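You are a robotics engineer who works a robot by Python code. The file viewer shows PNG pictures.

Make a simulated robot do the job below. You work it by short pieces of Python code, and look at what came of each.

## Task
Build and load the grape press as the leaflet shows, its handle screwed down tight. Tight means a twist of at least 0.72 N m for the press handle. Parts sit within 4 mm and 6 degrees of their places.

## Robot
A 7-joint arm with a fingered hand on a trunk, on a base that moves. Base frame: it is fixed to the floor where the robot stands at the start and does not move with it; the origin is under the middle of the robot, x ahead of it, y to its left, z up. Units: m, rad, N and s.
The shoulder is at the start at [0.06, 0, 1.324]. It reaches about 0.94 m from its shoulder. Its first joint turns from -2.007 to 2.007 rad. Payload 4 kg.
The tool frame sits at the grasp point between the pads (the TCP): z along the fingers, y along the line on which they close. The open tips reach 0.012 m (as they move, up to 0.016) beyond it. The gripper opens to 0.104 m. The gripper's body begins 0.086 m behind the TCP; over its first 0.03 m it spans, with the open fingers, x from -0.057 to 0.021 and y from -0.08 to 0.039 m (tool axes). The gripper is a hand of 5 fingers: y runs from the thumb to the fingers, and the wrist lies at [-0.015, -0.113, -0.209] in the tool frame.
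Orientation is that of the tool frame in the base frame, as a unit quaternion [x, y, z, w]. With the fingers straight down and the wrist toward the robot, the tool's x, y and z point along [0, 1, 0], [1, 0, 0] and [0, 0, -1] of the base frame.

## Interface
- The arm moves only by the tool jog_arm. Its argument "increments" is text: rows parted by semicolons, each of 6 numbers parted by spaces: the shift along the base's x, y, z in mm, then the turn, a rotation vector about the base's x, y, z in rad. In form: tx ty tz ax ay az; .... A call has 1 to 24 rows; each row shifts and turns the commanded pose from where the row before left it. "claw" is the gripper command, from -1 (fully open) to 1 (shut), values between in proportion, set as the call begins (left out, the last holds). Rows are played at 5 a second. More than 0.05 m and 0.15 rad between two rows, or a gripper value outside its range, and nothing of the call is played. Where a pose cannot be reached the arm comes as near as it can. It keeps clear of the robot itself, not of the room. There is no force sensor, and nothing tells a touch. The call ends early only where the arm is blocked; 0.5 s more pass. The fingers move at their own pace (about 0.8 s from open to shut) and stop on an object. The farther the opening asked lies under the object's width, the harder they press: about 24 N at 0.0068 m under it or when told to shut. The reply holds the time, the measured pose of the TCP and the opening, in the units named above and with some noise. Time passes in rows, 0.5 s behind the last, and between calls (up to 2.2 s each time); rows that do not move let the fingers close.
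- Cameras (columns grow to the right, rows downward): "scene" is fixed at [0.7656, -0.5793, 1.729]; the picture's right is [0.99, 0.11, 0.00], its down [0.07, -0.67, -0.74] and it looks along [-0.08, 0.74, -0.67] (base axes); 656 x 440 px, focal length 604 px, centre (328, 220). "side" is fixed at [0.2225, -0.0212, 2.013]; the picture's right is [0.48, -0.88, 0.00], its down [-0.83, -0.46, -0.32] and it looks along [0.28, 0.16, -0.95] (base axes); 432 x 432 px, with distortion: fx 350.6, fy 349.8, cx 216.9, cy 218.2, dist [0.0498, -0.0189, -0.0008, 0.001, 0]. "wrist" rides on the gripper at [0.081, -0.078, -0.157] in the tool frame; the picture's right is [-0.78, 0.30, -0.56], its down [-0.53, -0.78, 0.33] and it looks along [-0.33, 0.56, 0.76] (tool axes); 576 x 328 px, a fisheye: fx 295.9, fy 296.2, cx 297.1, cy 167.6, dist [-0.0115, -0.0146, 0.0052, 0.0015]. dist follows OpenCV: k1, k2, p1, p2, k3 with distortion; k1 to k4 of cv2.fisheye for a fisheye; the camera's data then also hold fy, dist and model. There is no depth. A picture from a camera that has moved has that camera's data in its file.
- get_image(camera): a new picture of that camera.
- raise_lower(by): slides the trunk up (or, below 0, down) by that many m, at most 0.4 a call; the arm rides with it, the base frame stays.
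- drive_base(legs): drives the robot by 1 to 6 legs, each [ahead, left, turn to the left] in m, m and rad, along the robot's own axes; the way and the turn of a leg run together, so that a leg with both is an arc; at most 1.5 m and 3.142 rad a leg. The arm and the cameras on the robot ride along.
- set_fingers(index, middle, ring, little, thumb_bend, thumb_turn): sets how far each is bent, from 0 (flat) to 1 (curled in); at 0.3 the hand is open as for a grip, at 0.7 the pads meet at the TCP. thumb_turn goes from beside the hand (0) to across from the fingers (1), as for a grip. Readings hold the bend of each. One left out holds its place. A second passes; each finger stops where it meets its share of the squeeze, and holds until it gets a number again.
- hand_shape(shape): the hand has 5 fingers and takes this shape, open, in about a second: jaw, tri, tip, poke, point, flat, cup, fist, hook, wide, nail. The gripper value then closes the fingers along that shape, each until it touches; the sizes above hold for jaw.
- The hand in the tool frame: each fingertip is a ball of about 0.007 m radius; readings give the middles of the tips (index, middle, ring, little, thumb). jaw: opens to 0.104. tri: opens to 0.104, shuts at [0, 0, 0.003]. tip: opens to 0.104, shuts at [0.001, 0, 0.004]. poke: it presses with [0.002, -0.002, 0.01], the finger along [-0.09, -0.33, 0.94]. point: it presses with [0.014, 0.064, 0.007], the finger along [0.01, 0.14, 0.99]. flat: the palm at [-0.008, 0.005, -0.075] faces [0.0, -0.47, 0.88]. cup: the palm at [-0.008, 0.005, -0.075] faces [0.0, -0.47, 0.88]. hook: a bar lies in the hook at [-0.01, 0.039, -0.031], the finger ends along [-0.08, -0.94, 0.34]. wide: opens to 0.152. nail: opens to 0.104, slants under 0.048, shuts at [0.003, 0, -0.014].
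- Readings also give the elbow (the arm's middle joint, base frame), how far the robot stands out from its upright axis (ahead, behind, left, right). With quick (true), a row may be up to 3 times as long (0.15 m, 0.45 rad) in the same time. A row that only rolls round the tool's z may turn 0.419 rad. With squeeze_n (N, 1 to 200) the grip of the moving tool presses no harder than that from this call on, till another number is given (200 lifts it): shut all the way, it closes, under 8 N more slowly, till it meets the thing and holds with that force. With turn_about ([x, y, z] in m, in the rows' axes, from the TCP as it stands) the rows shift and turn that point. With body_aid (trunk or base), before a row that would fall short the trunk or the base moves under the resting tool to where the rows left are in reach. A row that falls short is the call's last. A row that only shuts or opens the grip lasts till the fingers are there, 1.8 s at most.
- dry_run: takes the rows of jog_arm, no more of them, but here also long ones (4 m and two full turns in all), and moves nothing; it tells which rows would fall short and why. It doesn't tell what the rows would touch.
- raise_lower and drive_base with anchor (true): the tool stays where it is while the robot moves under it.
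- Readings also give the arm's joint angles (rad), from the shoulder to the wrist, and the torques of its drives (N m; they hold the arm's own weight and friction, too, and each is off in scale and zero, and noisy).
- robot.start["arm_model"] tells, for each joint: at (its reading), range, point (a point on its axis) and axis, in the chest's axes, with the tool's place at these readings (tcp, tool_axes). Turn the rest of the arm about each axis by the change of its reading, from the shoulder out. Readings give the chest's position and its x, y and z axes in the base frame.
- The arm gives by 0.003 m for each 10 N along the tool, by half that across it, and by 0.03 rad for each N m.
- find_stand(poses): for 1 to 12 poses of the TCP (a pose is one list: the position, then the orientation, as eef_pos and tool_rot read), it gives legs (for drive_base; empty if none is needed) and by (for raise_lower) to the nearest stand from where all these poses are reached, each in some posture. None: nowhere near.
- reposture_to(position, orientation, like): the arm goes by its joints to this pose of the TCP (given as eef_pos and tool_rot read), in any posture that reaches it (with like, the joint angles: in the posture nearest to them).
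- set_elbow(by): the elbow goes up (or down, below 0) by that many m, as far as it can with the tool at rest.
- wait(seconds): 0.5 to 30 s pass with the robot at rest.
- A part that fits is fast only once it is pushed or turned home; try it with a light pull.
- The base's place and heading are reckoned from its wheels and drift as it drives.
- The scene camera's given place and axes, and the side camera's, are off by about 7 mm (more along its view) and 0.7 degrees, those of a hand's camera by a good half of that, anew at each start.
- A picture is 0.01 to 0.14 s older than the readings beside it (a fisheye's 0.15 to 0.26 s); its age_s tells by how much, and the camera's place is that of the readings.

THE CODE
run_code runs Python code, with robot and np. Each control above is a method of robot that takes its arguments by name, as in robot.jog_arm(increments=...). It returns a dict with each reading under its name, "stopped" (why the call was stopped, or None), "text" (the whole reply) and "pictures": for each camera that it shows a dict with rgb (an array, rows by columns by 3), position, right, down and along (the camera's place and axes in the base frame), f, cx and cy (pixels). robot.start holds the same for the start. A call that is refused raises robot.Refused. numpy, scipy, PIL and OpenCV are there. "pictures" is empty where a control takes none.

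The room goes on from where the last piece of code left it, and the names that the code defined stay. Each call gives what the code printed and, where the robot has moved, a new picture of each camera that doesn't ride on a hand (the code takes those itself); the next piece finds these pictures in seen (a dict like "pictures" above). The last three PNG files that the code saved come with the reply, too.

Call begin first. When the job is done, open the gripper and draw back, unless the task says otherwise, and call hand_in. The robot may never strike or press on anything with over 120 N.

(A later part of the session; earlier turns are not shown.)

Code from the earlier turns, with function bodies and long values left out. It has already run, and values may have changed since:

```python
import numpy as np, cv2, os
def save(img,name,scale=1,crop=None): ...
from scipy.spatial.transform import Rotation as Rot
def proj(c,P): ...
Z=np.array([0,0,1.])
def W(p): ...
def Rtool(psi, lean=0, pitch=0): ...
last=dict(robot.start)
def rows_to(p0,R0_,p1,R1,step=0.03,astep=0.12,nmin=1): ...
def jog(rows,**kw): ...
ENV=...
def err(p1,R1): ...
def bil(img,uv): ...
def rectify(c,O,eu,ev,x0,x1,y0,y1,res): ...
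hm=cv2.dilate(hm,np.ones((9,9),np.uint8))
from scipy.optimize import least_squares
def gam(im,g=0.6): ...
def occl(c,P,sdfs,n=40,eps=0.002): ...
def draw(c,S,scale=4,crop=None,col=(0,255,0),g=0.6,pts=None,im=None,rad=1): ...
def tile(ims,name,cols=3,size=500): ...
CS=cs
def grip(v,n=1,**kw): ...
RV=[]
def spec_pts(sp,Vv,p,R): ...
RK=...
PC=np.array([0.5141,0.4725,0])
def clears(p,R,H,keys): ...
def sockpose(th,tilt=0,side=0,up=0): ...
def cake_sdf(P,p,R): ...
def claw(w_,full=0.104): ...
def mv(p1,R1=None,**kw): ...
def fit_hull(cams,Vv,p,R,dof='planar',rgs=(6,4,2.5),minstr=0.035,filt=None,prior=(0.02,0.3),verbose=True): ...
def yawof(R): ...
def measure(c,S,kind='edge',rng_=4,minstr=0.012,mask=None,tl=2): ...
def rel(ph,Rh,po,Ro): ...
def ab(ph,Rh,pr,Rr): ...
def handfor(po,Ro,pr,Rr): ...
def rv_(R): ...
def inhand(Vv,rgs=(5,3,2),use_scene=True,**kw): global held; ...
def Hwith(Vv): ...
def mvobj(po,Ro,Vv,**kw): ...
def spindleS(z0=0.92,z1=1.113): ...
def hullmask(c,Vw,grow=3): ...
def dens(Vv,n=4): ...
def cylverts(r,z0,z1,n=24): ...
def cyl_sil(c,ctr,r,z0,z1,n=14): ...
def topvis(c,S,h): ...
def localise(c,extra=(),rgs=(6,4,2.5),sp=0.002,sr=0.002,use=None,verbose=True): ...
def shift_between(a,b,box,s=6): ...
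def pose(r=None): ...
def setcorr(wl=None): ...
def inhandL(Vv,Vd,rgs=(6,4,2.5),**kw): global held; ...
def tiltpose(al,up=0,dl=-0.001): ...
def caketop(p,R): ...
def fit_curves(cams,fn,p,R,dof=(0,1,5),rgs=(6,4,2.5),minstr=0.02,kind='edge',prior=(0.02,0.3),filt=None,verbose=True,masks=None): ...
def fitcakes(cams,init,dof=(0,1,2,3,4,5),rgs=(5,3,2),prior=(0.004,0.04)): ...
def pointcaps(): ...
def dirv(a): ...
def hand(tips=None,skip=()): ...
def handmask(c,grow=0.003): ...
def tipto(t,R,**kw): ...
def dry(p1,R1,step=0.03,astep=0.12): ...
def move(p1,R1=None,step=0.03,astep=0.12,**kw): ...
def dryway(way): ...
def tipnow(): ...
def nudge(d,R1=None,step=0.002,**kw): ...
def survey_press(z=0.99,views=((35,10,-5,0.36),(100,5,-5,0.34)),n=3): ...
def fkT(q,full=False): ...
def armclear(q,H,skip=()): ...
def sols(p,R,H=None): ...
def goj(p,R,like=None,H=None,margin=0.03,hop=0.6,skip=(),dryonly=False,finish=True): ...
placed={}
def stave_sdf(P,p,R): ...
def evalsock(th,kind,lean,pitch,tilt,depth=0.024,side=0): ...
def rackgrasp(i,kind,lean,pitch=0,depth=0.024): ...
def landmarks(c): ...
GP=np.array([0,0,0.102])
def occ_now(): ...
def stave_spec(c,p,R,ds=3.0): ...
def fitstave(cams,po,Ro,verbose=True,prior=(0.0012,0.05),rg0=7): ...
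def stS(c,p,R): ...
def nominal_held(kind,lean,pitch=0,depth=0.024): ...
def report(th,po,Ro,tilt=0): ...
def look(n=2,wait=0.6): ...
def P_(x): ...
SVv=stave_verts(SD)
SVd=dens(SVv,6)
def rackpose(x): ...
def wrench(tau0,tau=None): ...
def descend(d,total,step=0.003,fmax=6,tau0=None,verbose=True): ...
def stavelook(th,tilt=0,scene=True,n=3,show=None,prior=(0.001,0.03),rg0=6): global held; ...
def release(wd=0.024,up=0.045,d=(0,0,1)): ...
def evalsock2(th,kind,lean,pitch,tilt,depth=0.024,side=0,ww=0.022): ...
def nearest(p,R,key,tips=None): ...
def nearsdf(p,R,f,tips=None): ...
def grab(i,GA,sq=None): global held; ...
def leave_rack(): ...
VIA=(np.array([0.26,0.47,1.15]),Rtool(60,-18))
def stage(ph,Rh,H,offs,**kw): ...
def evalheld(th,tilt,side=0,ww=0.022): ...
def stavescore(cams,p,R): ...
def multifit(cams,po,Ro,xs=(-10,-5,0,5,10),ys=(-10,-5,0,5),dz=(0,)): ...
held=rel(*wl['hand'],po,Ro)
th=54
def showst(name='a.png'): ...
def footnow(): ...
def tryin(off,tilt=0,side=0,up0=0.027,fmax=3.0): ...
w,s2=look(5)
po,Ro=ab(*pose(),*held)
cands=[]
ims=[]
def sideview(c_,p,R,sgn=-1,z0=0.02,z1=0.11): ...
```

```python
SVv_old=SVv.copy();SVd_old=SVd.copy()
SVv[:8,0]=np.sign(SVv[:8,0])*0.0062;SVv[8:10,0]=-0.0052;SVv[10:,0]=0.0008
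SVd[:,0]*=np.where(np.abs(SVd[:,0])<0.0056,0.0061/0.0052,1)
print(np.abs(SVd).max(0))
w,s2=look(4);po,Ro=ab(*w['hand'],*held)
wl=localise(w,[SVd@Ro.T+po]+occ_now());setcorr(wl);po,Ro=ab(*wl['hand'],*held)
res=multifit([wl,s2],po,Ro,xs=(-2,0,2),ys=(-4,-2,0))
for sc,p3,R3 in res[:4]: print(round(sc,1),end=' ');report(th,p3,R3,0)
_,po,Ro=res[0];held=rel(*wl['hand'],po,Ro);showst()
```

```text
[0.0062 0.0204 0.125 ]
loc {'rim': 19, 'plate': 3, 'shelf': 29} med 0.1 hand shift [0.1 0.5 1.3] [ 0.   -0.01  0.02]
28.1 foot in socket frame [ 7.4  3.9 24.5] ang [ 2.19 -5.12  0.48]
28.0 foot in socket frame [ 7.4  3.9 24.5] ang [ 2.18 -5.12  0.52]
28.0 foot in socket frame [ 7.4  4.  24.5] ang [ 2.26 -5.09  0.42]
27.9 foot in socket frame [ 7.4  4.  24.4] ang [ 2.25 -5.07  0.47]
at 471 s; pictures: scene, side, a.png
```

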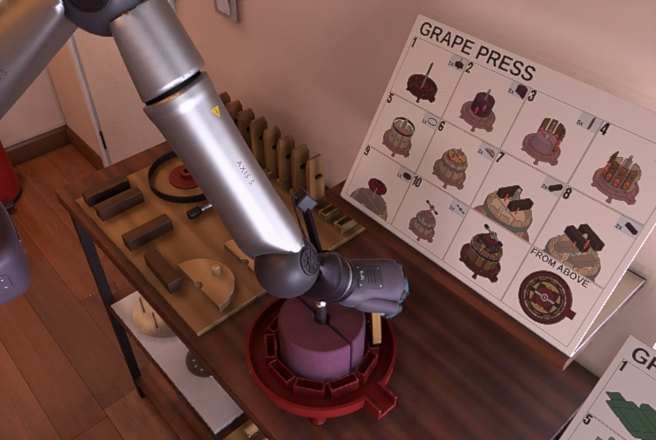

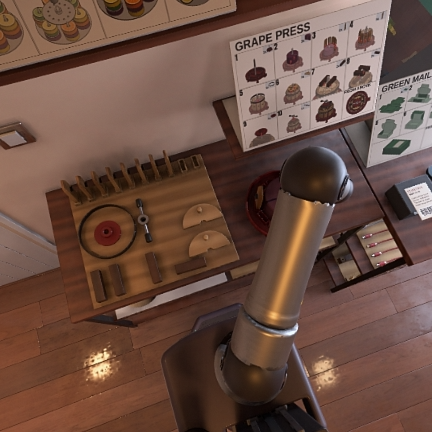

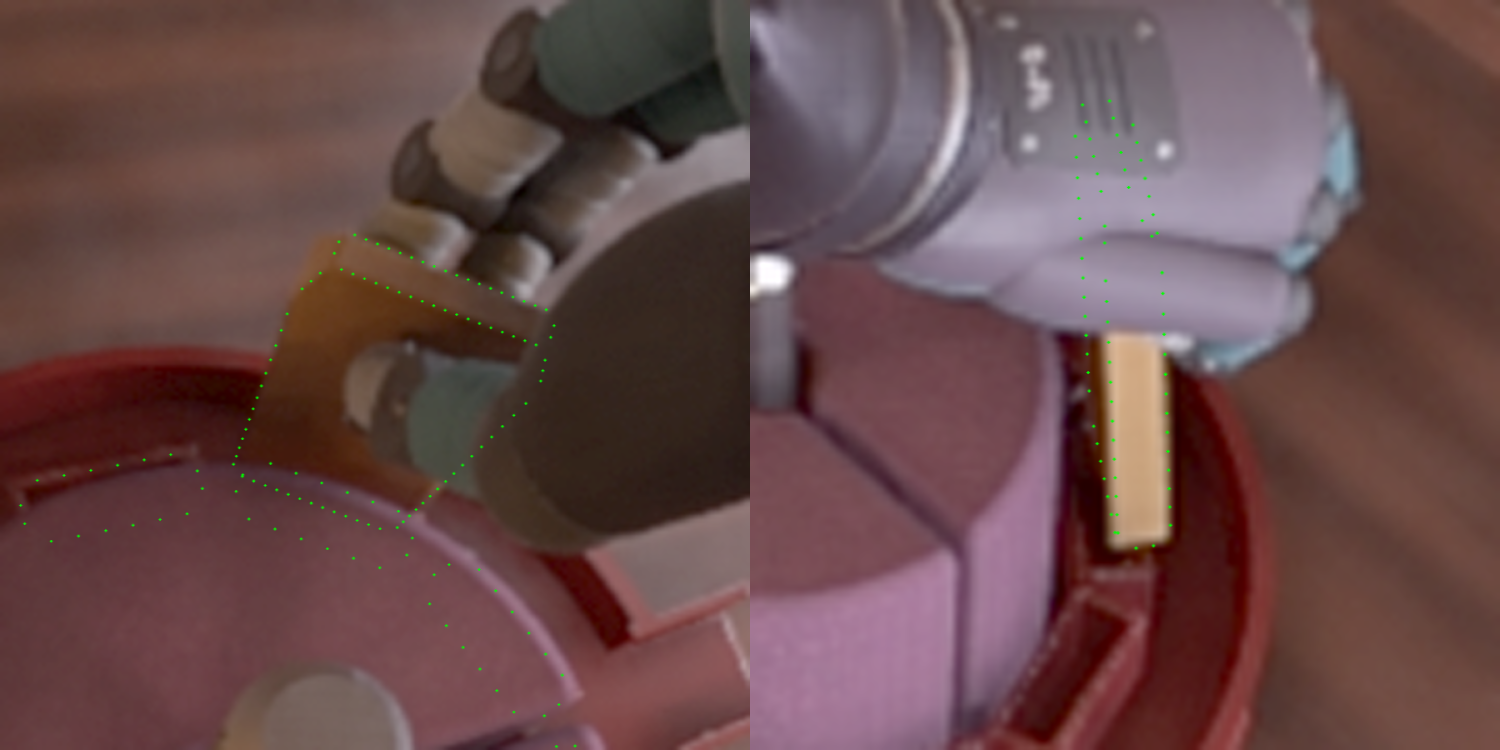

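```python
def limg(c):
    if '_l' not in c: c['_l']=(c['rgb'].astype(np.float32)/255)**2.2
    return c['_l']
def refine(c,q,n,h=2.0):
    s=np.arange(-h-0.5,h+0.51,0.25);t=np.c_[n[:,1],-n[:,0]];a=np.linspace(-1.5,1.5,5)
    G=q[:,None,None]+s[None,:,None,None]*n[:,None,None]+a[None,None,:,None]*t[:,None,None]
    pr=bil(limg(c),G.reshape(len(q),-1,2)).reshape(len(q),len(s),5,3).mean(2)
    A=pr[:,:3].mean(1);B=pr[:,-3:].mean(1);D=B-A;y=((pr-A[:,None])*D[:,None]).sum(2)/((D*D).sum(1)[:,None]+1e-12)
    m=np.abs(s)<=h-0.24;d=(0.5-np.clip(y[:,m],-0.05,1.05)).sum(1)*0.25
    return q+np.clip(d,-0.9,0.9)[:,None]*n
def fitstave(cams,po,Ro,verbose=True,prior=(0.0012,0.05),rg0=7):
    g0=po+Ro@GP;pw=np.array([prior[0]]*3+[prior[1],prior[1],0.03]);y=np.zeros(6)
    def P_(y):
        R=Ro@Rot.from_rotvec(y[3:]).as_matrix();return g0+Ro@y[:3]-R@GP,R
    for it,rg in enumerate((rg0,min(rg0,4),2.5,2,1.8)):
        E=[];p,R=P_(y)
        for c in cams:
            sp=stave_spec(c,p,R,2.5);S=spec_pts(sp,SVv,p,R);zl=((S[:,:3]-p)@R)[:,2];k=0.8 if c.get('model')!='fisheye' else 1
            ok,q,n,st=measure(c,S,'edge',max(1.6,rg*k),0.03)
            ok&=~occl(c,S[:,:3],[ENV['cakeA'],ENV['spindle'],ENV['shelf'],ENV['staves']],70,0.001)&(S[:,2]>0.936)
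            if it<2: ok&=(zl<0.085)
            uv=proj(c,S[:,:3]);D=uv[:,None]-uv[None];dn=np.abs((D*n[:,None]).sum(2));dt=np.abs(D[...,0]*n[:,None,1]-D[...,1]*n[:,None,0])
            oth=(sp[:,None,0]!=sp[None,:,0])|(sp[:,None,1]!=sp[None,:,1]);par=np.abs(n@n.T)>0.9
            gap=np.where(oth&par&(dt<2),dn,99).min(1)
            wt=np.where(gap<1.2,0.7,np.where(gap<max(3,rg*k),0.4,1.0))*np.minimum(1,st/0.1)
            if ok.sum()>1:
                q=np.where((gap>2.2)[:,None]|(gap<1.2)[:,None]|(st>0.2)[:,None],refine(c,q,n),q);E.append((c,sp[ok],q[ok],n[ok],wt[ok]))
        sg=max(0.5,rg/5)
        def raw(y): return [((proj(c,spec_pts(sp,SVv,*P_(y))[:,:3])-q)*n).sum(1) for c,sp,q,n,wt in E]
        def f(y):
            r1=np.concatenate(raw(y))/sg;return np.r_[np.sign(r1)*np.sqrt(np.log1p(r1**2))*np.concatenate([e[4] for e in E]),y/pw*(1 if it>=2 else np.array([4,4,4,1,1,4]))]
        y=least_squares(f,y,x_scale=pw).x
    global LASTE;LASTE=(E,raw(y))
    if verbose: print('stave fit',[(len(r_),float(np.median(np.abs(r_)).round(2))) for r_ in raw(y)],(y[:3]*1000).round(1),np.degrees(y[3:]).round(1))
    return P_(y)
def edgeres():
    for (c,sp,q,n,wt),r_ in zip(*LASTE):
        ks=sorted(set(map(tuple,sp[:,:2].astype(int).tolist())))
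        print({k:(int(((sp[:,0]==k[0])&(sp[:,1]==k[1])).sum()),float(np.median(r_[(sp[:,0]==k[0])&(sp[:,1]==k[1])]).round(2))) for k in ks})
for k in range(3):
    po,Ro=fitstave([wl,s2],po,Ro,prior=(0.002,0.05),rg0=4);report(th,po,Ro)
edgeres();held=rel(*wl['hand'],po,Ro);showst()
```

```text
stave fit [(25, 0.28), (36, 0.14)] [-1.   0.1  2.3] [-0.1 -0.1  0.5]
foot in socket frame [ 6.4  3.7 26.7] ang [ 2.03 -5.25  0.93]
stave fit [(24, 0.21), (35, 0.1)] [-0.2  0.   0.6] [-0.1 -0.1  0.1]
foot in socket frame [ 6.4  3.5 27.3] ang [ 1.94 -5.37  1.  ]
stave fit [(25, 0.19), (36, 0.09)] [-0.  -0.   0.1] [ 0.  -0.  -0.1]
foot in socket frame [ 6.4  3.5 27.4] ang [ 1.95 -5.38  0.91]
{(0, 4): (1, -0.65), (5, 1): (11, -0.06), (9, 5): (4, 0.12), (9, 8): (4, 0.4), (11, 7): (2, 1.13), (11, 10): (3, -0.15)}
{(0, 1): (7, -0.64), (0, 2): (3, 0.08), (0, 4): (12, 0.03), (5, 1): (4, 0.76), (6, 2): (10, -0.06)}
at 471 s; pictures: a.png
```

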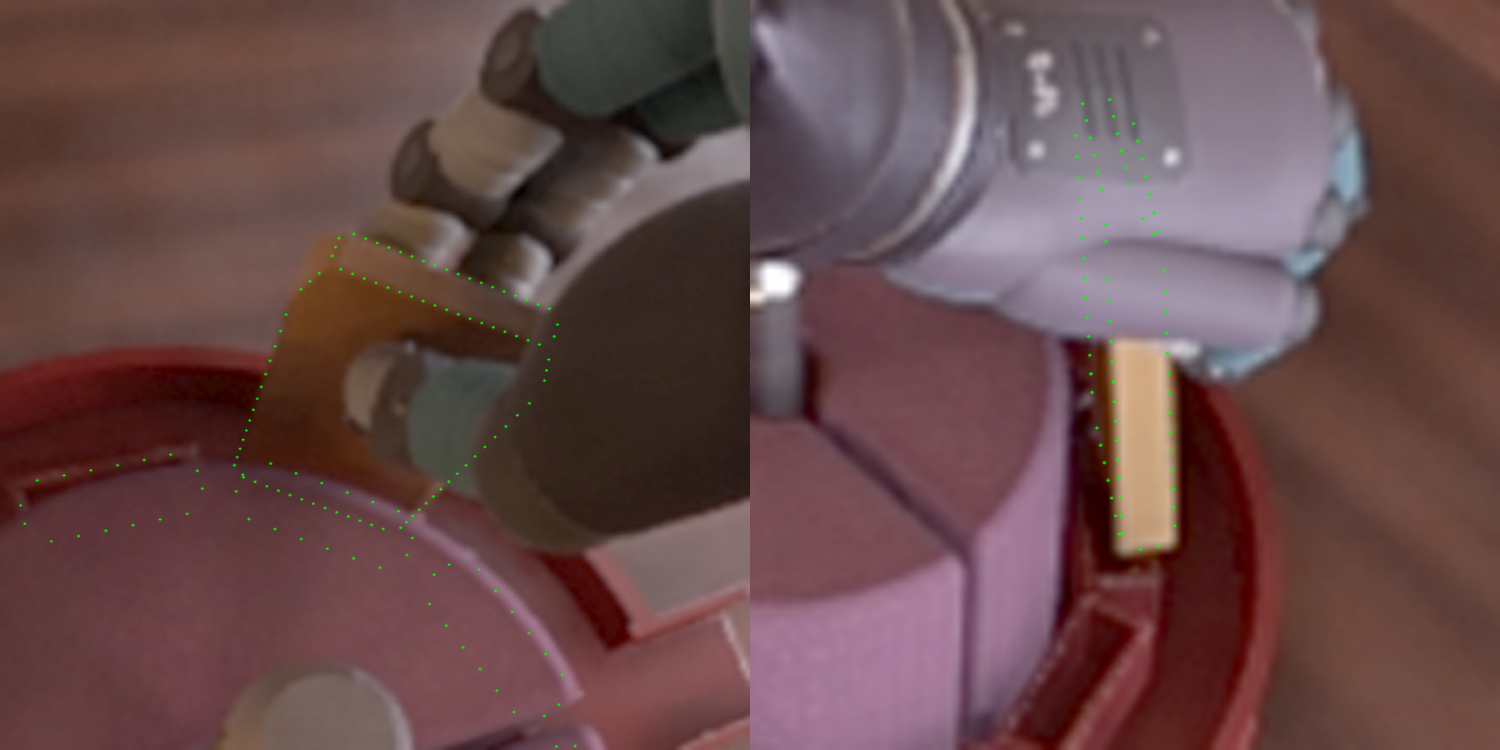

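```python
def align(th,tilt=0,side=0,up=0.0265,off=(0,0),n=4,tol=0.55,scene=True,verbose=False):
    global wl,s2,po,Ro
    ps,Rs=sockpose(th,tilt,side,up);R0=sockpose(th)[1];ps=ps+R0@np.array([off[0],off[1],0])*0.001
    for k in range(n):
        ph,Rh=handfor(ps,Rs,*held);p,R=pose();ea=np.linalg.norm(rv_(Rh@R.T))
        if ea<1.0 and k>0:
            f=ab(p,R,*held)[0];ph,Rh=p+(ps-f)*[1,1,0.0 if abs(ps[2]-f[2])<0.002 else 1],R
        jog(rows_to(p,R,ph,Rh,0.004,0.03)+[np.zeros(6)])
        wl,s2,po,Ro=stavelook(th,tilt,scene=scene,rg0=3,prior=(0.0012,0.04))
        e=R0.T@(po-ps)*1000
        if np.abs(e[:2]).max()<tol and np.linalg.norm(rv_(Ro@Rs.T))<2: return True
    return False
print(align(th,0,0));edgeres();showst()
```

```text
loc {'sock': 6, 'rim': 21, 'plate': 4, 'shelf': 27} med 0.16 hand shift [-0.6 -0.2  0.5] [-0.02 -0.    0.01]
stave fit [(26, 0.22), (38, 0.14)] [-0.1 -0.   0.2] [-0.1 -0.  -0. ]
foot in socket frame [ 1.1 -0.8 26.5] ang [-0.16  0.01  0.33]
loc {'sock': 1, 'rim': 21, 'plate': 4, 'shelf': 23} med 0.15 hand shift [-1.   0.6  1.9] [-0.01  0.03 -0.03]
stave fit [(27, 0.28), (30, 0.12)] [-0.2  0.1  0.4] [-0.2  0.1  0.5]
foot in socket frame [-0.8  0.4 26.8] ang [-0.33  0.11  0.79]
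loc {'sock': 6, 'rim': 21, 'plate': 4, 'shelf': 26} med 0.2 hand shift [-0.3 -0.1  1.2] [-0.04 -0.02  0.01]
stave fit [(24, 0.38), (36, 0.13)] [ 0.3 -0.  -1. ] [-1.4  0.3  0.2]
foot in socket frame [-0.5 -2.4 26.3] ang [-1.76  0.36  0.97]
loc {'sock': 2, 'rim': 21, 'plate': 4, 'shelf': 25} med 0.16 hand shift [-0.8 -1.   1.7] [-0.05 -0.02  0.02]
stave fit [(24, 0.35), (30, 0.07)] [-0.4 -0.   0.6] [-0.3  0.3  0.4]
foot in socket frame [-1.4 -0.6 25.8] ang [-0.01  0.67  0.63]
False
{(5, 1): (11, 0.11), (9, 5): (4, 0.07), (9, 8): (2, 0.3), (11, 7): (1, 1.54), (11, 9): (2, -0.17), (11, 10): (4, -0.15)}
{(0, 1): (2, -1.12), (0, 2): (3, 0.2), (0, 4): (14, -0.02), (6, 2): (11, -0.03)}
at 476 s; pictures: scene, side, a.png
```

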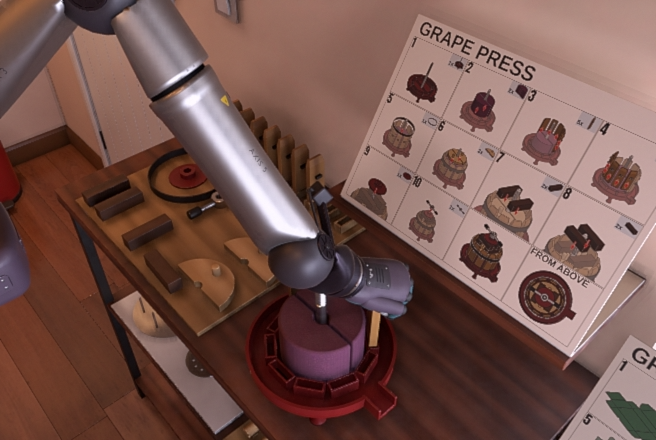

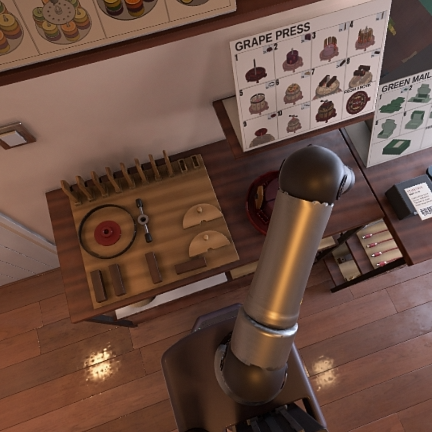

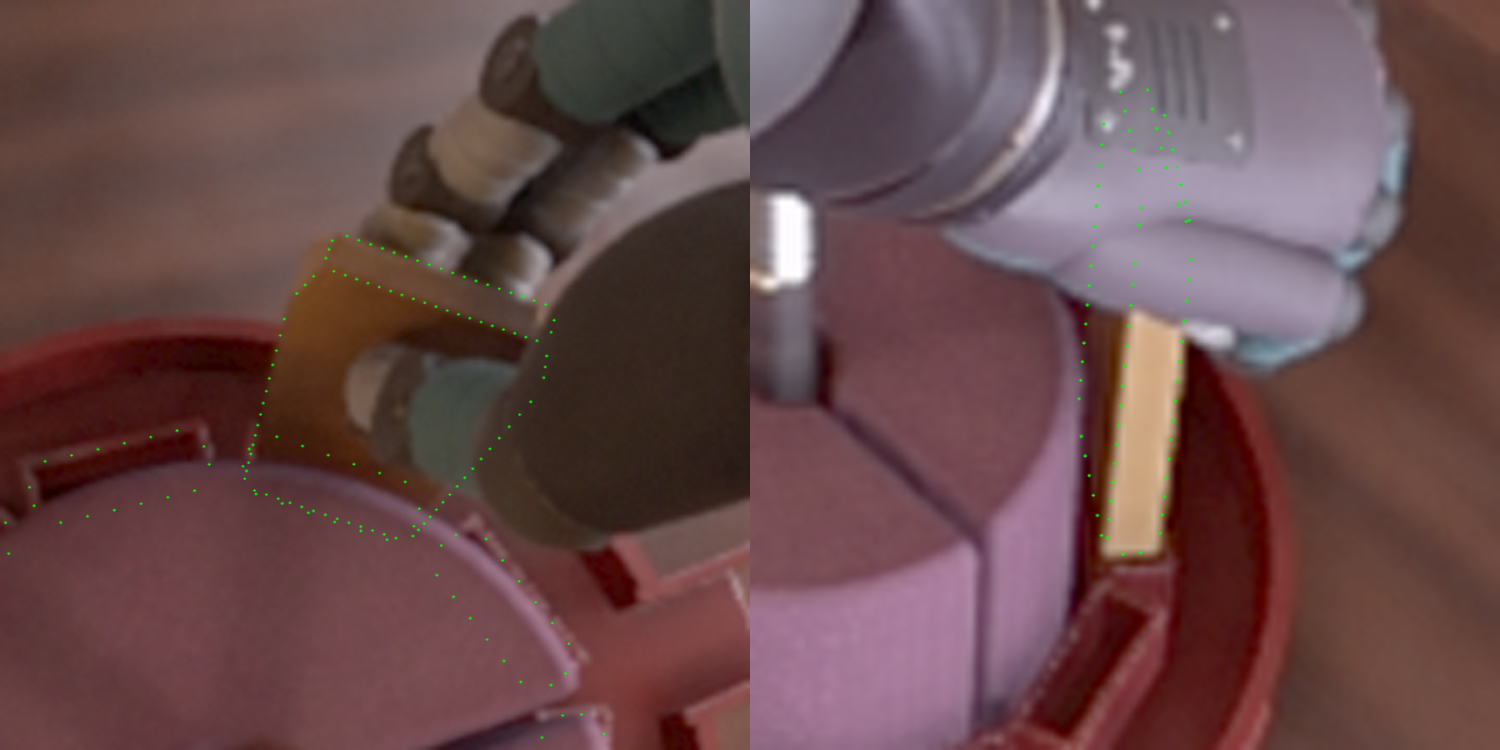

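```python
import io,contextlib
def quiet(f,*a,**k):
    with contextlib.redirect_stdout(io.StringIO()): return f(*a,**k)
def creep(th,tilt=0,off=(0,0),n=10,gain=0.55,scene=True,tol=0.6,zstop=0.0175):
    global wl,s2,po,Ro
    ps,R0=sockpose(th);tau0=np.array(last['joint torques'])
    for k in range(n):
        e=R0.T@(po-ps)*1000;e[:2]-=off;F=wrench(tau0);lat=np.abs(e[:2]).max()
        print(k,'foot',e.round(1),'ang',rv_(sockpose(th,tilt)[1].T@Ro).round(1),'F',(R0.T@F).round(1))
        if e[2]<zstop*1000: return True
        if F[2]>2.5: return False
        dz=-0.002 if lat<tol else (-0.001 if e[2]>24.5 else 0)
        if e[2]<20.5: dz=-0.002
        d=R0@np.r_[-gain*e[:2]*0.001,dz];jog([np.r_[W(d)*1000,0,0,0],np.zeros(6)])
        wl,s2,po,Ro=quiet(stavelook,th,tilt,scene=scene,rg0=2.5,prior=(0.001,0.012))
    return None
print(creep(th));showst()
```

```text
0 foot [-1.4 -0.6 25.8] ang [-0.   0.7  0.6] F [0. 0. 0.]
1 foot [-0.1 -0.9 25.4] ang [-0.3  0.4  0.9] F [ 0.1 -0.  -0.1]
2 foot [ 0.3  0.4 24.2] ang [-0.3  0.4  0.9] F [ 0.1  0.  -0.2]
3 foot [-0.6 -1.2 21.6] ang [-0.8  0.6  0.3] F [ 0.2 -0.  -0.3]
4 foot [-0.1 -0.3 21.6] ang [-0.8  0.7  0.4] F [ 0.1 -0.1 -0.2]
5 foot [-0.  -0.5 19.4] ang [-1.   0.8  0.2] F [ 0.3 -0.1 -0.4]
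6 foot [-0.1 -0.3 17. ] ang [-1.2  0.8 -0.2] F [ 0.5 -0.1 -0.7]
True
at 483 s; pictures: scene, side, a.png
```

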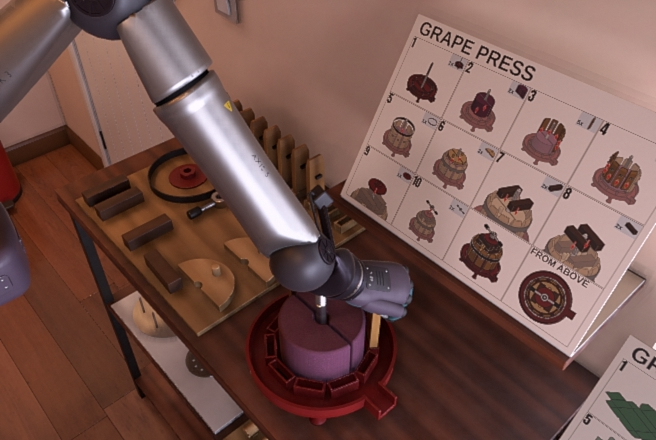

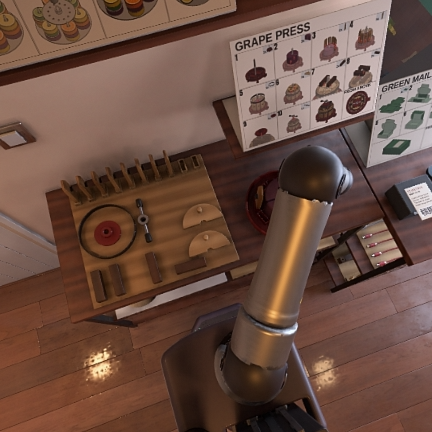

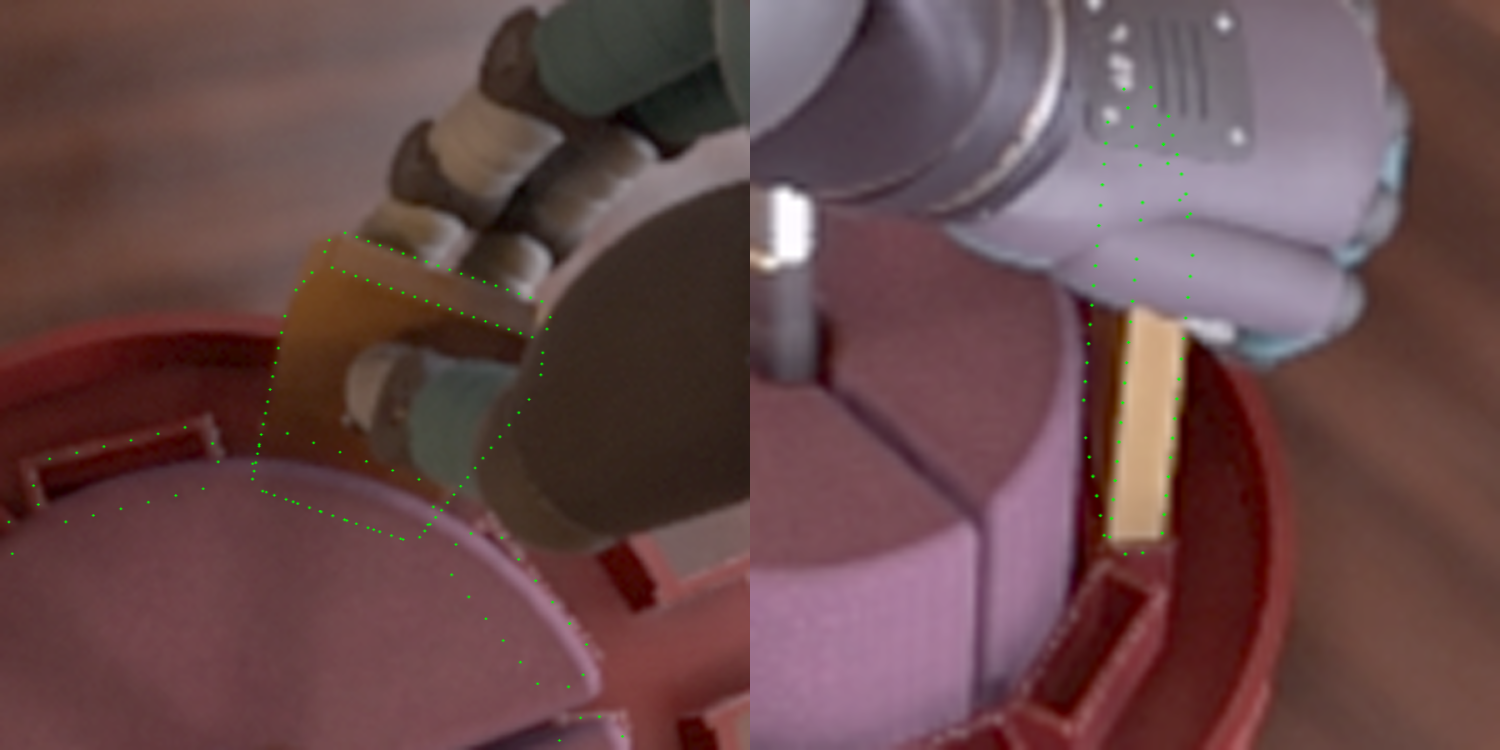

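```python
d,F=descend([0,0,-1],0.021,0.003,3.5)
print(footnow()*1000)
wl,s2,po,Ro=stavelook(th,0,rg0=3);showst()
```

```text
[(np.float64(2.4), [-0.0, -0.0, -0.0]), (np.float64(6.4), [0.1, 0.3, -0.4]), (np.float64(8.2), [0.5, 0.7, -0.7]), (np.float64(11.9), [0.2, -0.1, 0.3]), (np.float64(15.9), [0.3, 0.2, 0.7]), (np.float64(15.6), [0.7, 0.1, 3.8])]
[ 0.1861 -1.8824  1.3835]
loc {'rim': 20, 'plate': 3, 'shelf': 30} med 0.13 hand shift [-1.1  1.4  0.9] [ 0.01  0.04 -0.01]
stave fit [(20, 0.22), (18, 0.06)] [-0.2 -0.4  0. ] [0.1 1.3 0.7]
foot in socket frame [-0.9 -0.8  1.6] ang [-1.01  1.96  0.54]
at 487 s; pictures: scene, side, a.png
```

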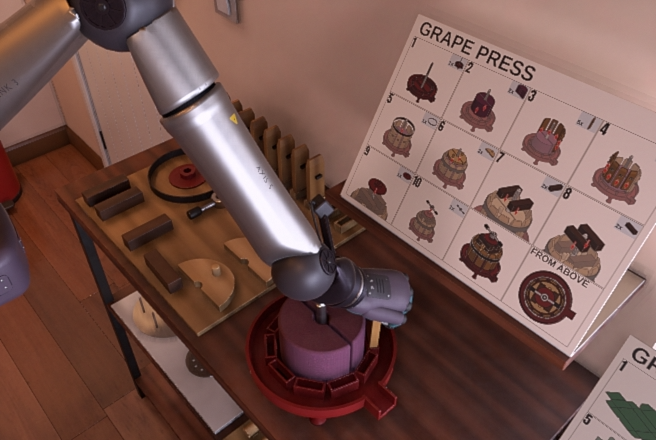

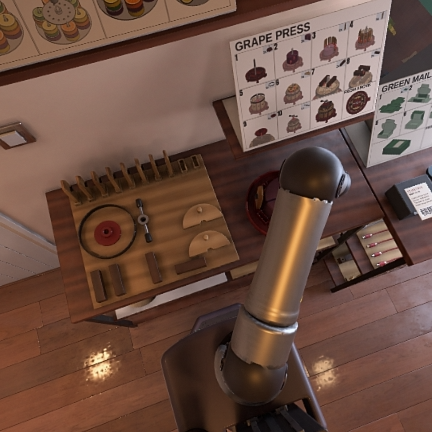

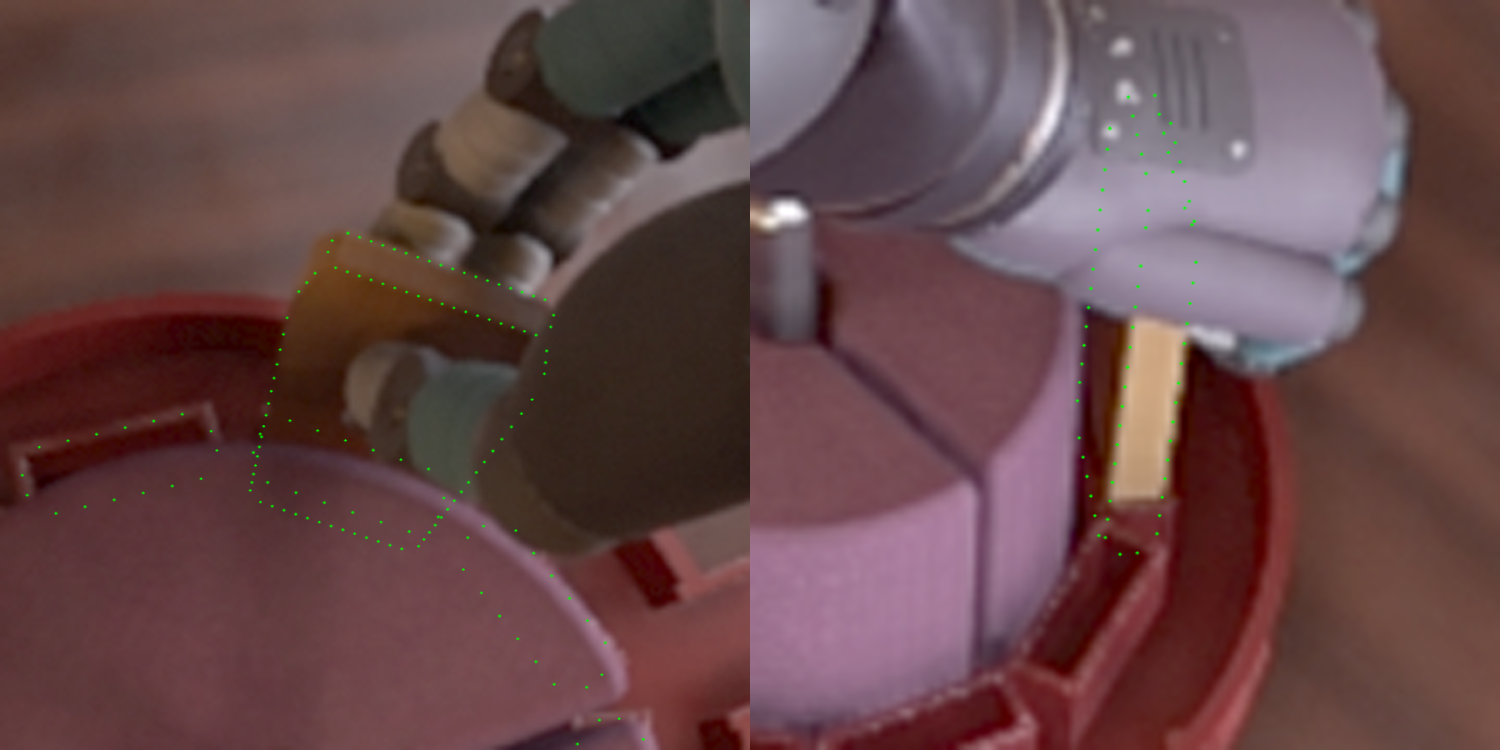

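```python
d,F=descend([0,0,-1],0.003,0.0015,3.0)
wl,s2,po,Ro=stavelook(th,0,rg0=3)
print(evalheld(54,0))
release(0.026,0.045)
placed[54]=sockpose(54)
w,s2=look();p_,R_=placed[54]
tile([draw(w,stS(w,p_,R_),4,(150,120,400,328)),draw(s2,np.vstack([stS(s2,*placed[k]) for k in placed]),5,(260,220,420,380))],'a.png',2,750)
```

```text
[(np.float64(1.3), [-0.0, -0.0, -0.0]), (np.float64(1.8), [0.2, 0.7, -0.8])]
loc {'rim': 21, 'plate': 2, 'shelf': 30} med 0.08 hand shift [-0.9  0.3  0.3] [-0.    0.06 -0.06]
stave fit [(20, 0.28), (16, 0.12)] [0.4 0.1 0.6] [0.1 0.8 0.4]
foot in socket frame [-2.  -1.7 -0.3] ang [-0.87  2.8   0.91]
[(21.7, 32.9, 104.8), (22.5, 32.2, 100.6), (22.7, 31.5, 99.6), (26.4, 23.4, 98.8), (31.8, 20.1, 98.4), (29.8, 20.1, 95.1), (22.6, 24.8, 95.3), (20.5, 30.0, 95.5)]
at 494 s; pictures: scene, side, a.png
```

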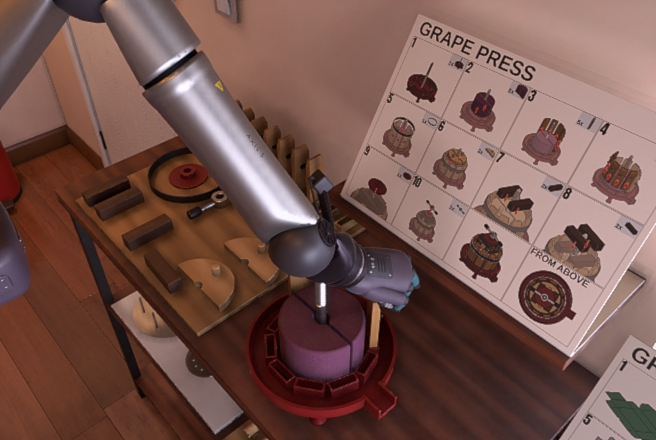

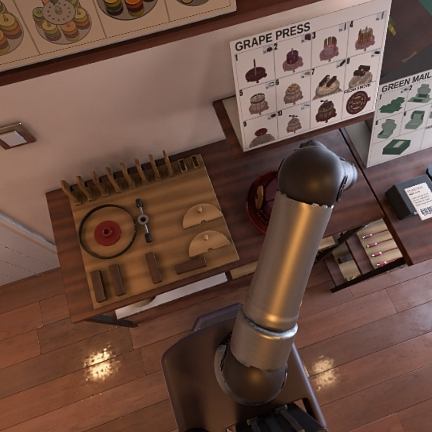

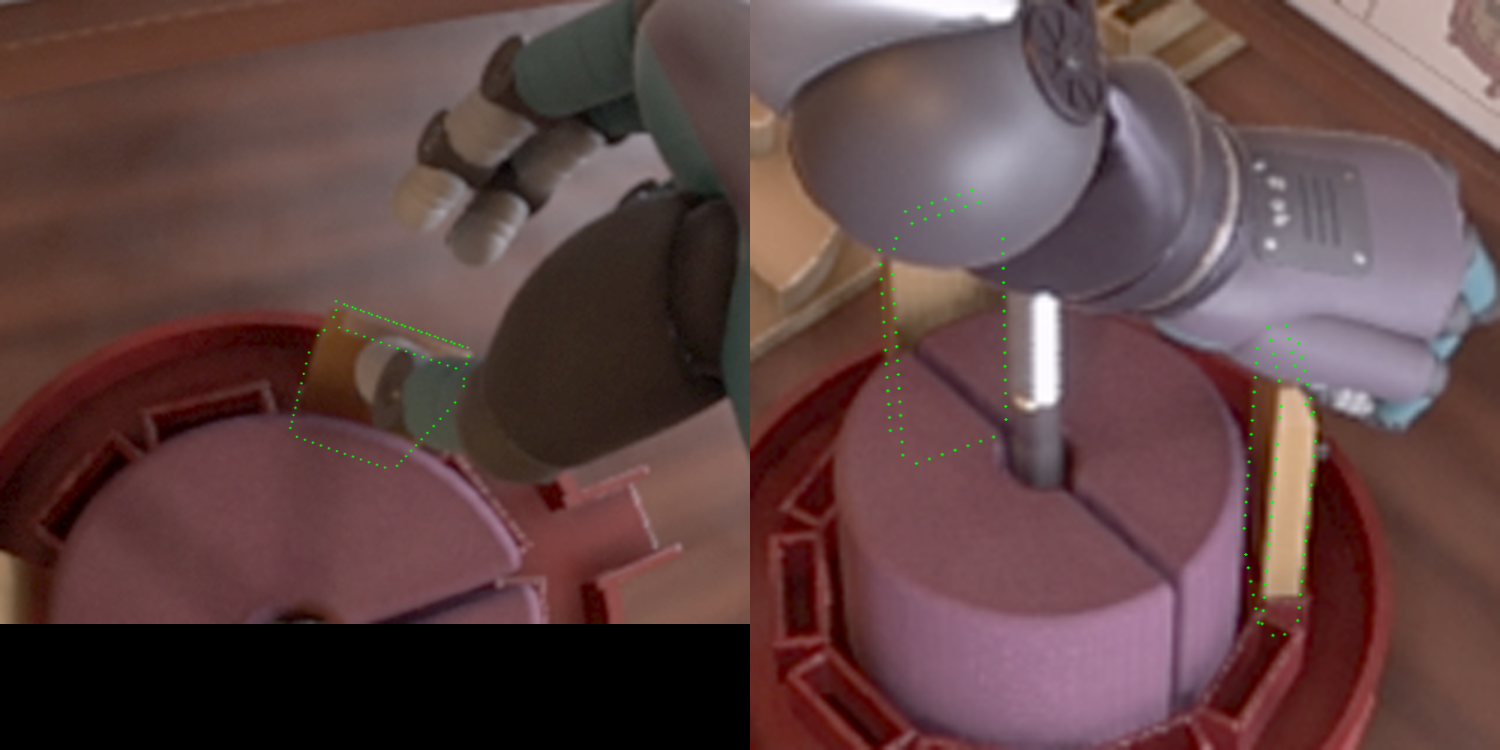

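```python
def topress_exit():
    p,R=pose();setcorr();p,R=pose()
    d=PC-p;d[2]=0;d/=np.linalg.norm(d)
    return p,R,d
p,R,d=topress_exit()
print(clears(p,R,hand(),['shelf','leaflet','spindle','staves']))
mv(p+0.01*d+[0,0,0.085],margin=0.004)
p,R=pose();print(p)
mv([0.40,0.47,1.17],Rtool(60,-18),margin=0.008)
grip(claw(0.024),2)
goj(*VIA)
GA=dict(kind='A',lean=-19,pitch=9,depth=0.024)
def hover_rack(i,GA):
    global wl,s2
    pg,Rg=rackgrasp(i,**GA)
    stage(pg+[-0.01,-0.05,0.10],Rg,hand(),[(0,0,0),(0,-0.04,0.01),(0,-0.08,0.02),(0.02,-0.12,0.03)])
    mv(pg+[0,-0.01,0.06],Rg)
    mv(pg+[0,0,0.045],Rg)
    w,s2=look();wl=localise(w,occ_now());setcorr(wl)
    print(err(pg+[0,0,0.045],Rg),last['gripper_width'],np.round(last['joint angles'],2),clears(pg,Rg,hand(),['wall','rack','switch']))
    save(draw(wl,np.vstack([l[0] for l in landmarks(wl)]),2,(0,0,576,328)),'a.png')
hover_rack(7,GA)
```

```text
{'shelf': 15.5, 'leaflet': 22.0, 'spindle': 32.5, 'staves': 11.7}
[0.5561 0.534  1.1417]
goj [-0.04  0.31 -0.26  2.37 -0.41 -0.26  0.89] dev 0.01 clear 0.093 spindle err [ 1.3 -0.6  0. ]
stage (0, 0, 0)
goj [-0.67  1.17 -0.62  1.26 -0.36  0.9   2.33] dev 0.03 clear 0.065 shelf err [ 2.6 -0.4 -0.6]
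loc {'sock': 11, 'rim': 21, 'stave': 39} med 0.38 hand shift [ 2.  -2.3  2. ] [-0.11 -0.1   0.  ]
(array([-0.0123,  2.6873, -1.1711]), array([-0.2133, -0.2769, -0.3128])) 0.024 [-0.55  1.36 -0.6   1.   -0.33  0.92  2.31] {'wall': 16.7, 'rack': 4.0, 'switch': 129.0}
at 507 s; pictures: scene, side, a.png
```

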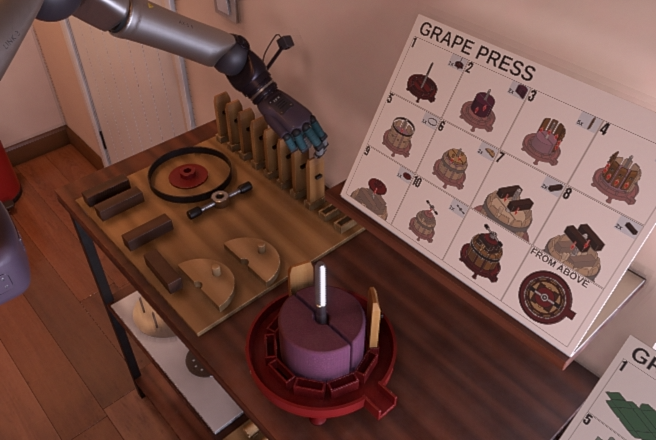

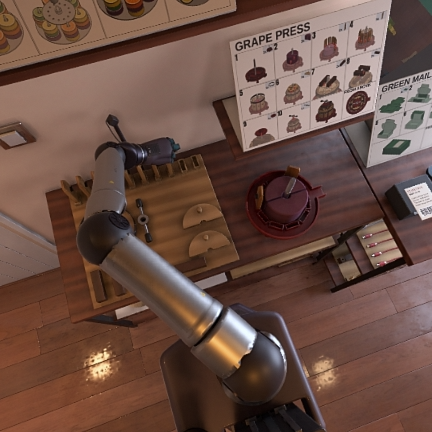

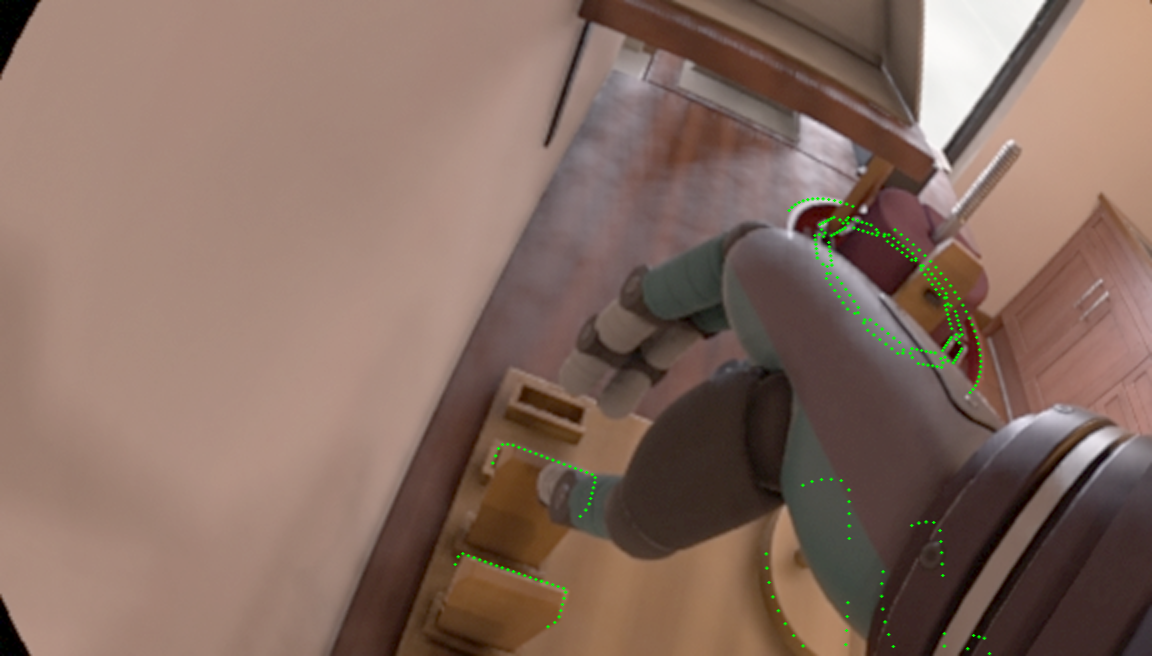

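```python
def tips3(): return (last['gripper_width'],np.round(np.array(last['fingertips'])*1000,1)[[0,1,4]].tolist())
grab(7,GA,12)
leave_rack();print(tips3())
goj(*VIA,H=Hwith(SVd));print(tips3())
th=126
def over_socket(th,tilt,up=0.10):
    global wl,s2,po,Ro,held
    po,Ro=sockpose(th,tilt,0,0.15);ph,Rh=handfor(po,Ro,*held)
    stage(ph,Rh,Hwith(SVd),[(-0.07,-0.04,0.01),(-0.10,-0.05,0.01),(-0.13,-0.06,0.01),(-0.16,-0.06,0.01),(-0.2,-0.08,0.01)])
    mvobj(*sockpose(th,tilt,0,0.145),SVd)
    mvobj(*sockpose(th,tilt,0,up),SVd,margin=0.004);print(tips3())
    w,s2=look(3);po,Ro=ab(*w['hand'],*held)
    wl=localise(w,[SVd@Ro.T+po]+occ_now());setcorr(wl);po,Ro=ab(*wl['hand'],*held)
    res=multifit([wl,s2],po,Ro,xs=(-4,0,4),ys=(-8,-4,0,3))
    for sc,p3,R3 in res[:3]: print(round(sc,1),end=' ');report(th,p3,R3,tilt)
    _,po,Ro=res[0];po,Ro=fitstave([wl,s2],po,Ro,prior=(0.002,0.05),rg0=2.5);edgeres();report(th,po,Ro,tilt);held=rel(*wl['hand'],po,Ro);showst()
over_socket(126,3)
for tilt,side in ((3,0),(4,0),(4,-1.5)): print(tilt,side,evalheld(th,tilt,side))
```

```text
at grasp [-0.3 -1.2  1.2]
width 0.0079 [[0.0098, 0.0111, 0.0038], [-0.009, 0.0106, 0.004], [-0.0004, -0.0114, 0.003]]
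width 0.0074
(0.0074, [[9.8, 11.1, 3.8], [-9.0, 10.6, 4.0], [-0.4, -11.4, 3.0]])
goj [-0.32  0.35 -0.58  2.37 -0.7  -0.32  1.23] dev 0.03 clear 0.068 rack err [-1.3  0.1 -0.1]
(0.0074, [[9.7, 10.3, 4.1], [-9.0, 10.6, 4.0], [-0.4, -11.4, 3.0]])
stage (-0.07, -0.04, 0.01)
goj [ 0.57  0.72 -0.28  1.64 -2.   -1.32  1.23] dev 0.03 clear 0.033 shelf err [-0.2  0.1  0.7]
(0.0071, [[9.7, 10.3, 4.1], [-9.9, 9.8, 2.6], [0.5, -10.5, 3.6]])
loc {'sock': 7, 'rim': 20, 'plate': 37, 'block': 73, 'stave': 91} med 0.21 hand shift [-0.1 -1.9  0.5] [ 0.12 -0.04  0.12]
64.5 foot in socket frame [  8.1  -6.  105.3] ang [-1.49 -5.32  0.2 ]
64.3 foot in socket frame [  8.1  -6.  105.2] ang [-1.5  -5.33  0.3 ]
53.3 foot in socket frame [  8.   -6.1 105.3] ang [-1.46 -5.28 -0.48]
stave fit [(77, 0.32), (43, 0.45)] [-0.1 -0.2  0.4] [ 0.1  0.  -0.7]
{(0, 1): (16, 0.16), (0, 4): (10, 0.48), (3, 7): (22, -0.69), (5, 1): (20, -0.01), (9, 5): (3, 0.79), (9, 8): (3, -0.07), (11, 10): (3, 0.68)}
{(0, 1): (8, -0.45), (0, 2): (2, 0.76), (0, 4): (8, -0.74), (5, 1): (14, 0.03), (6, 2): (9, -0.86), (9, 5): (2, -0.34)}
foot in socket frame [  7.9  -6.  105.7] ang [-1.4  -5.29 -0.52]
3 0 [(12.5, 21.1, 33.2), (6.5, 20.4, 20.1), (4.4, 20.4, 17.2), (2.0, 10.5, 16.8), (2.0, 6.2, 16.8), (2.0, 6.2, 19.4), (2.0, 12.3, 19.4), (4.8, 18.2, 19.5)]
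4 0 [(14.1, 18.5, 33.3), (8.6, 17.9, 20.5), (6.6, 17.9, 17.8), (4.4, 9.3, 15.7), (4.4, 5.4, 15.7), (4.4, 5.4, 19.4), (4.4, 10.9, 20.0), (7.0, 15.7, 20.4)]
4 -1.5 [(16.8, 17.6, 31.7), (11.2, 16.7, 18.3), (9.4, 16.4, 15.4), (7.1, 5.2, 13.5), (7.1, 0.1, 13.5), (7.1, 0.1, 17.2), (7.1, 7.2, 17.8), (9.8, 14.7, 18.2)]
at 531 s; pictures: scene, side, a.png
```

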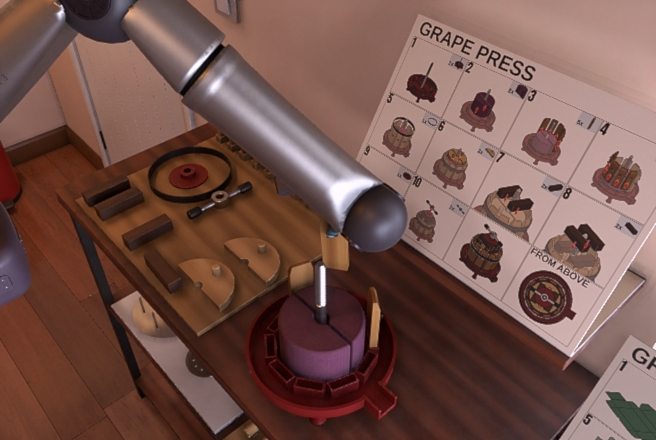

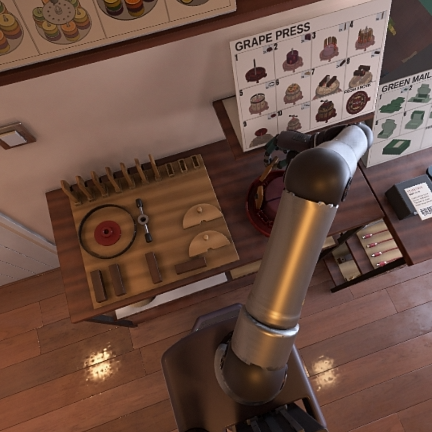

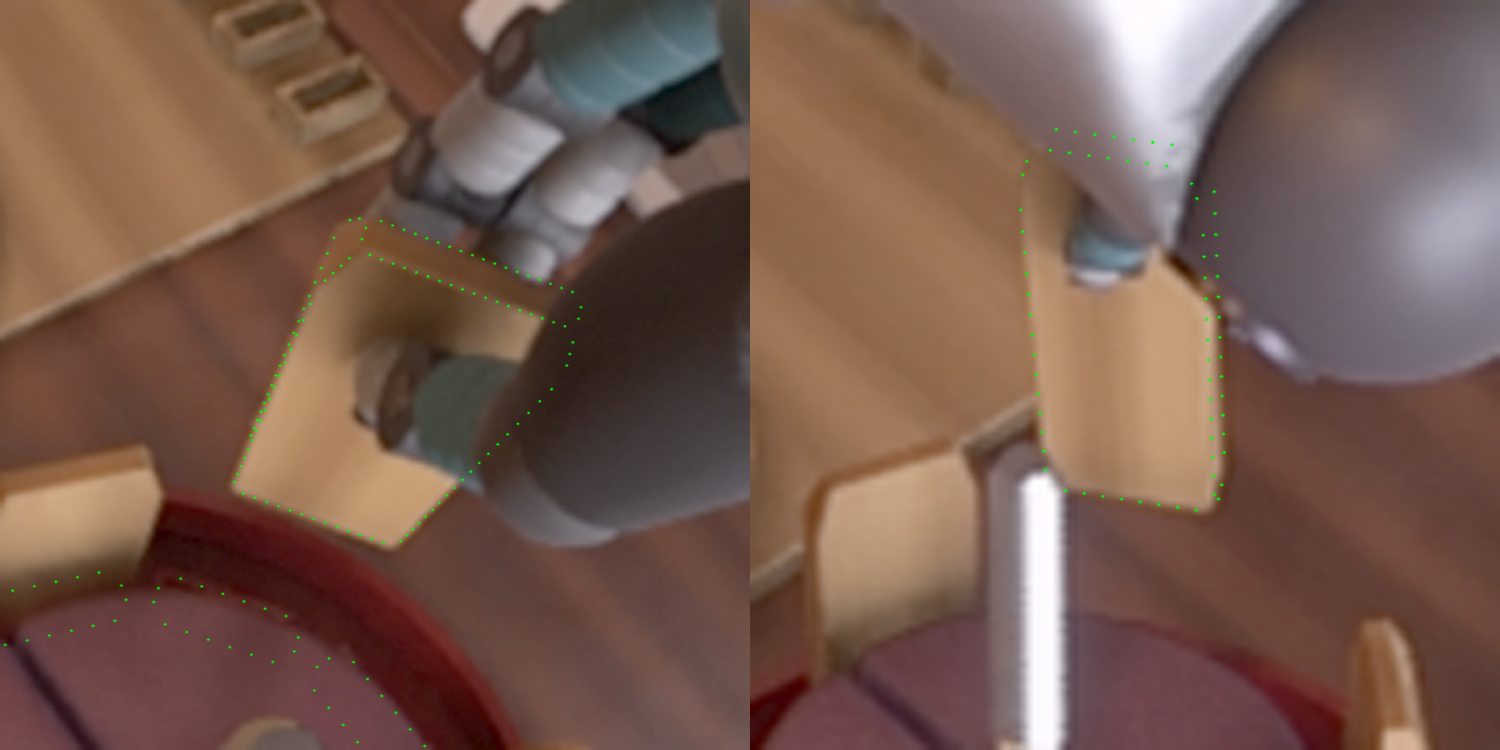

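```python
def setshape(ht=0.006,hw=0.02,zs=0.1118,xi=-0.005,xo=0.0008,tw=0.017,L=0.125):
    SVv[:8,0]=np.sign(SVv[:8,0])*ht;SVv[:8,1]=np.sign(SVv[:8,1])*hw;SVv[4:8,2]=zs
    SVv[8:10,0]=xi;SVv[10:,0]=xo;SVv[8:,1]=np.sign(SVv[8:,1])*tw;SVv[8:,2]=L
pp,RR=po.copy(),Ro.copy()
for kw in [dict(ht=0.0062,hw=0.0204),dict(),dict(hw=0.0197),dict(ht=0.0057,hw=0.0197),dict(tw=0.018),dict(tw=0.018,xi=-0.006),dict(L=0.127,zs=0.113),dict(L=0.123,zs=0.110)]:
    setshape(**kw);p3,R3=pp,RR
    for k in range(3): p3,R3=fitstave([wl,s2],p3,R3,prior=(0.003,0.05),rg0=2.5,verbose=False)
    print(kw,[round(float(np.mean(np.minimum(np.abs(r_),1))),3) for r_ in LASTE[1]],end=' ');report(th,p3,R3,3)
setshape()
im=gam(wl['rgb'],0.6);save(im,'a.png',10,(225,170,325,260))
```

```text
{'ht': 0.0062, 'hw': 0.0204} [0.378, 0.495] foot in socket frame [  7.5  -6.2 106.3] ang [-1.4  -5.43 -0.83]
{} [0.202, 0.294] foot in socket frame [  6.9  -5.7 107.1] ang [-1.48 -5.45 -0.68]
{'hw': 0.0197} [0.174, 0.193] foot in socket frame [  6.4  -5.6 107.9] ang [-1.6  -5.49 -1.33]
{'ht': 0.0057, 'hw': 0.0197} [0.175, 0.183] foot in socket frame [  6.1  -5.7 108. ] ang [-1.62 -5.35 -1.38]
{'tw': 0.018} [0.173, 0.302] foot in socket frame [  6.9  -5.7 107. ] ang [-1.5  -5.41 -0.8 ]
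{'tw': 0.018, 'xi': -0.006} [0.137, 0.272] foot in socket frame [  6.7  -5.7 107.3] ang [-1.52 -5.08 -0.63]
{'L': 0.127, 'zs': 0.113} [0.095, 0.281] foot in socket frame [  6.6  -5.7 107.5] ang [-1.49 -4.79 -0.93]
{'L': 0.123, 'zs': 0.11} [0.184, 0.275] foot in socket frame [  6.6  -5.7 107.5] ang [-1.48 -5.   -0.63]
at 531 s; pictures: a.png
```

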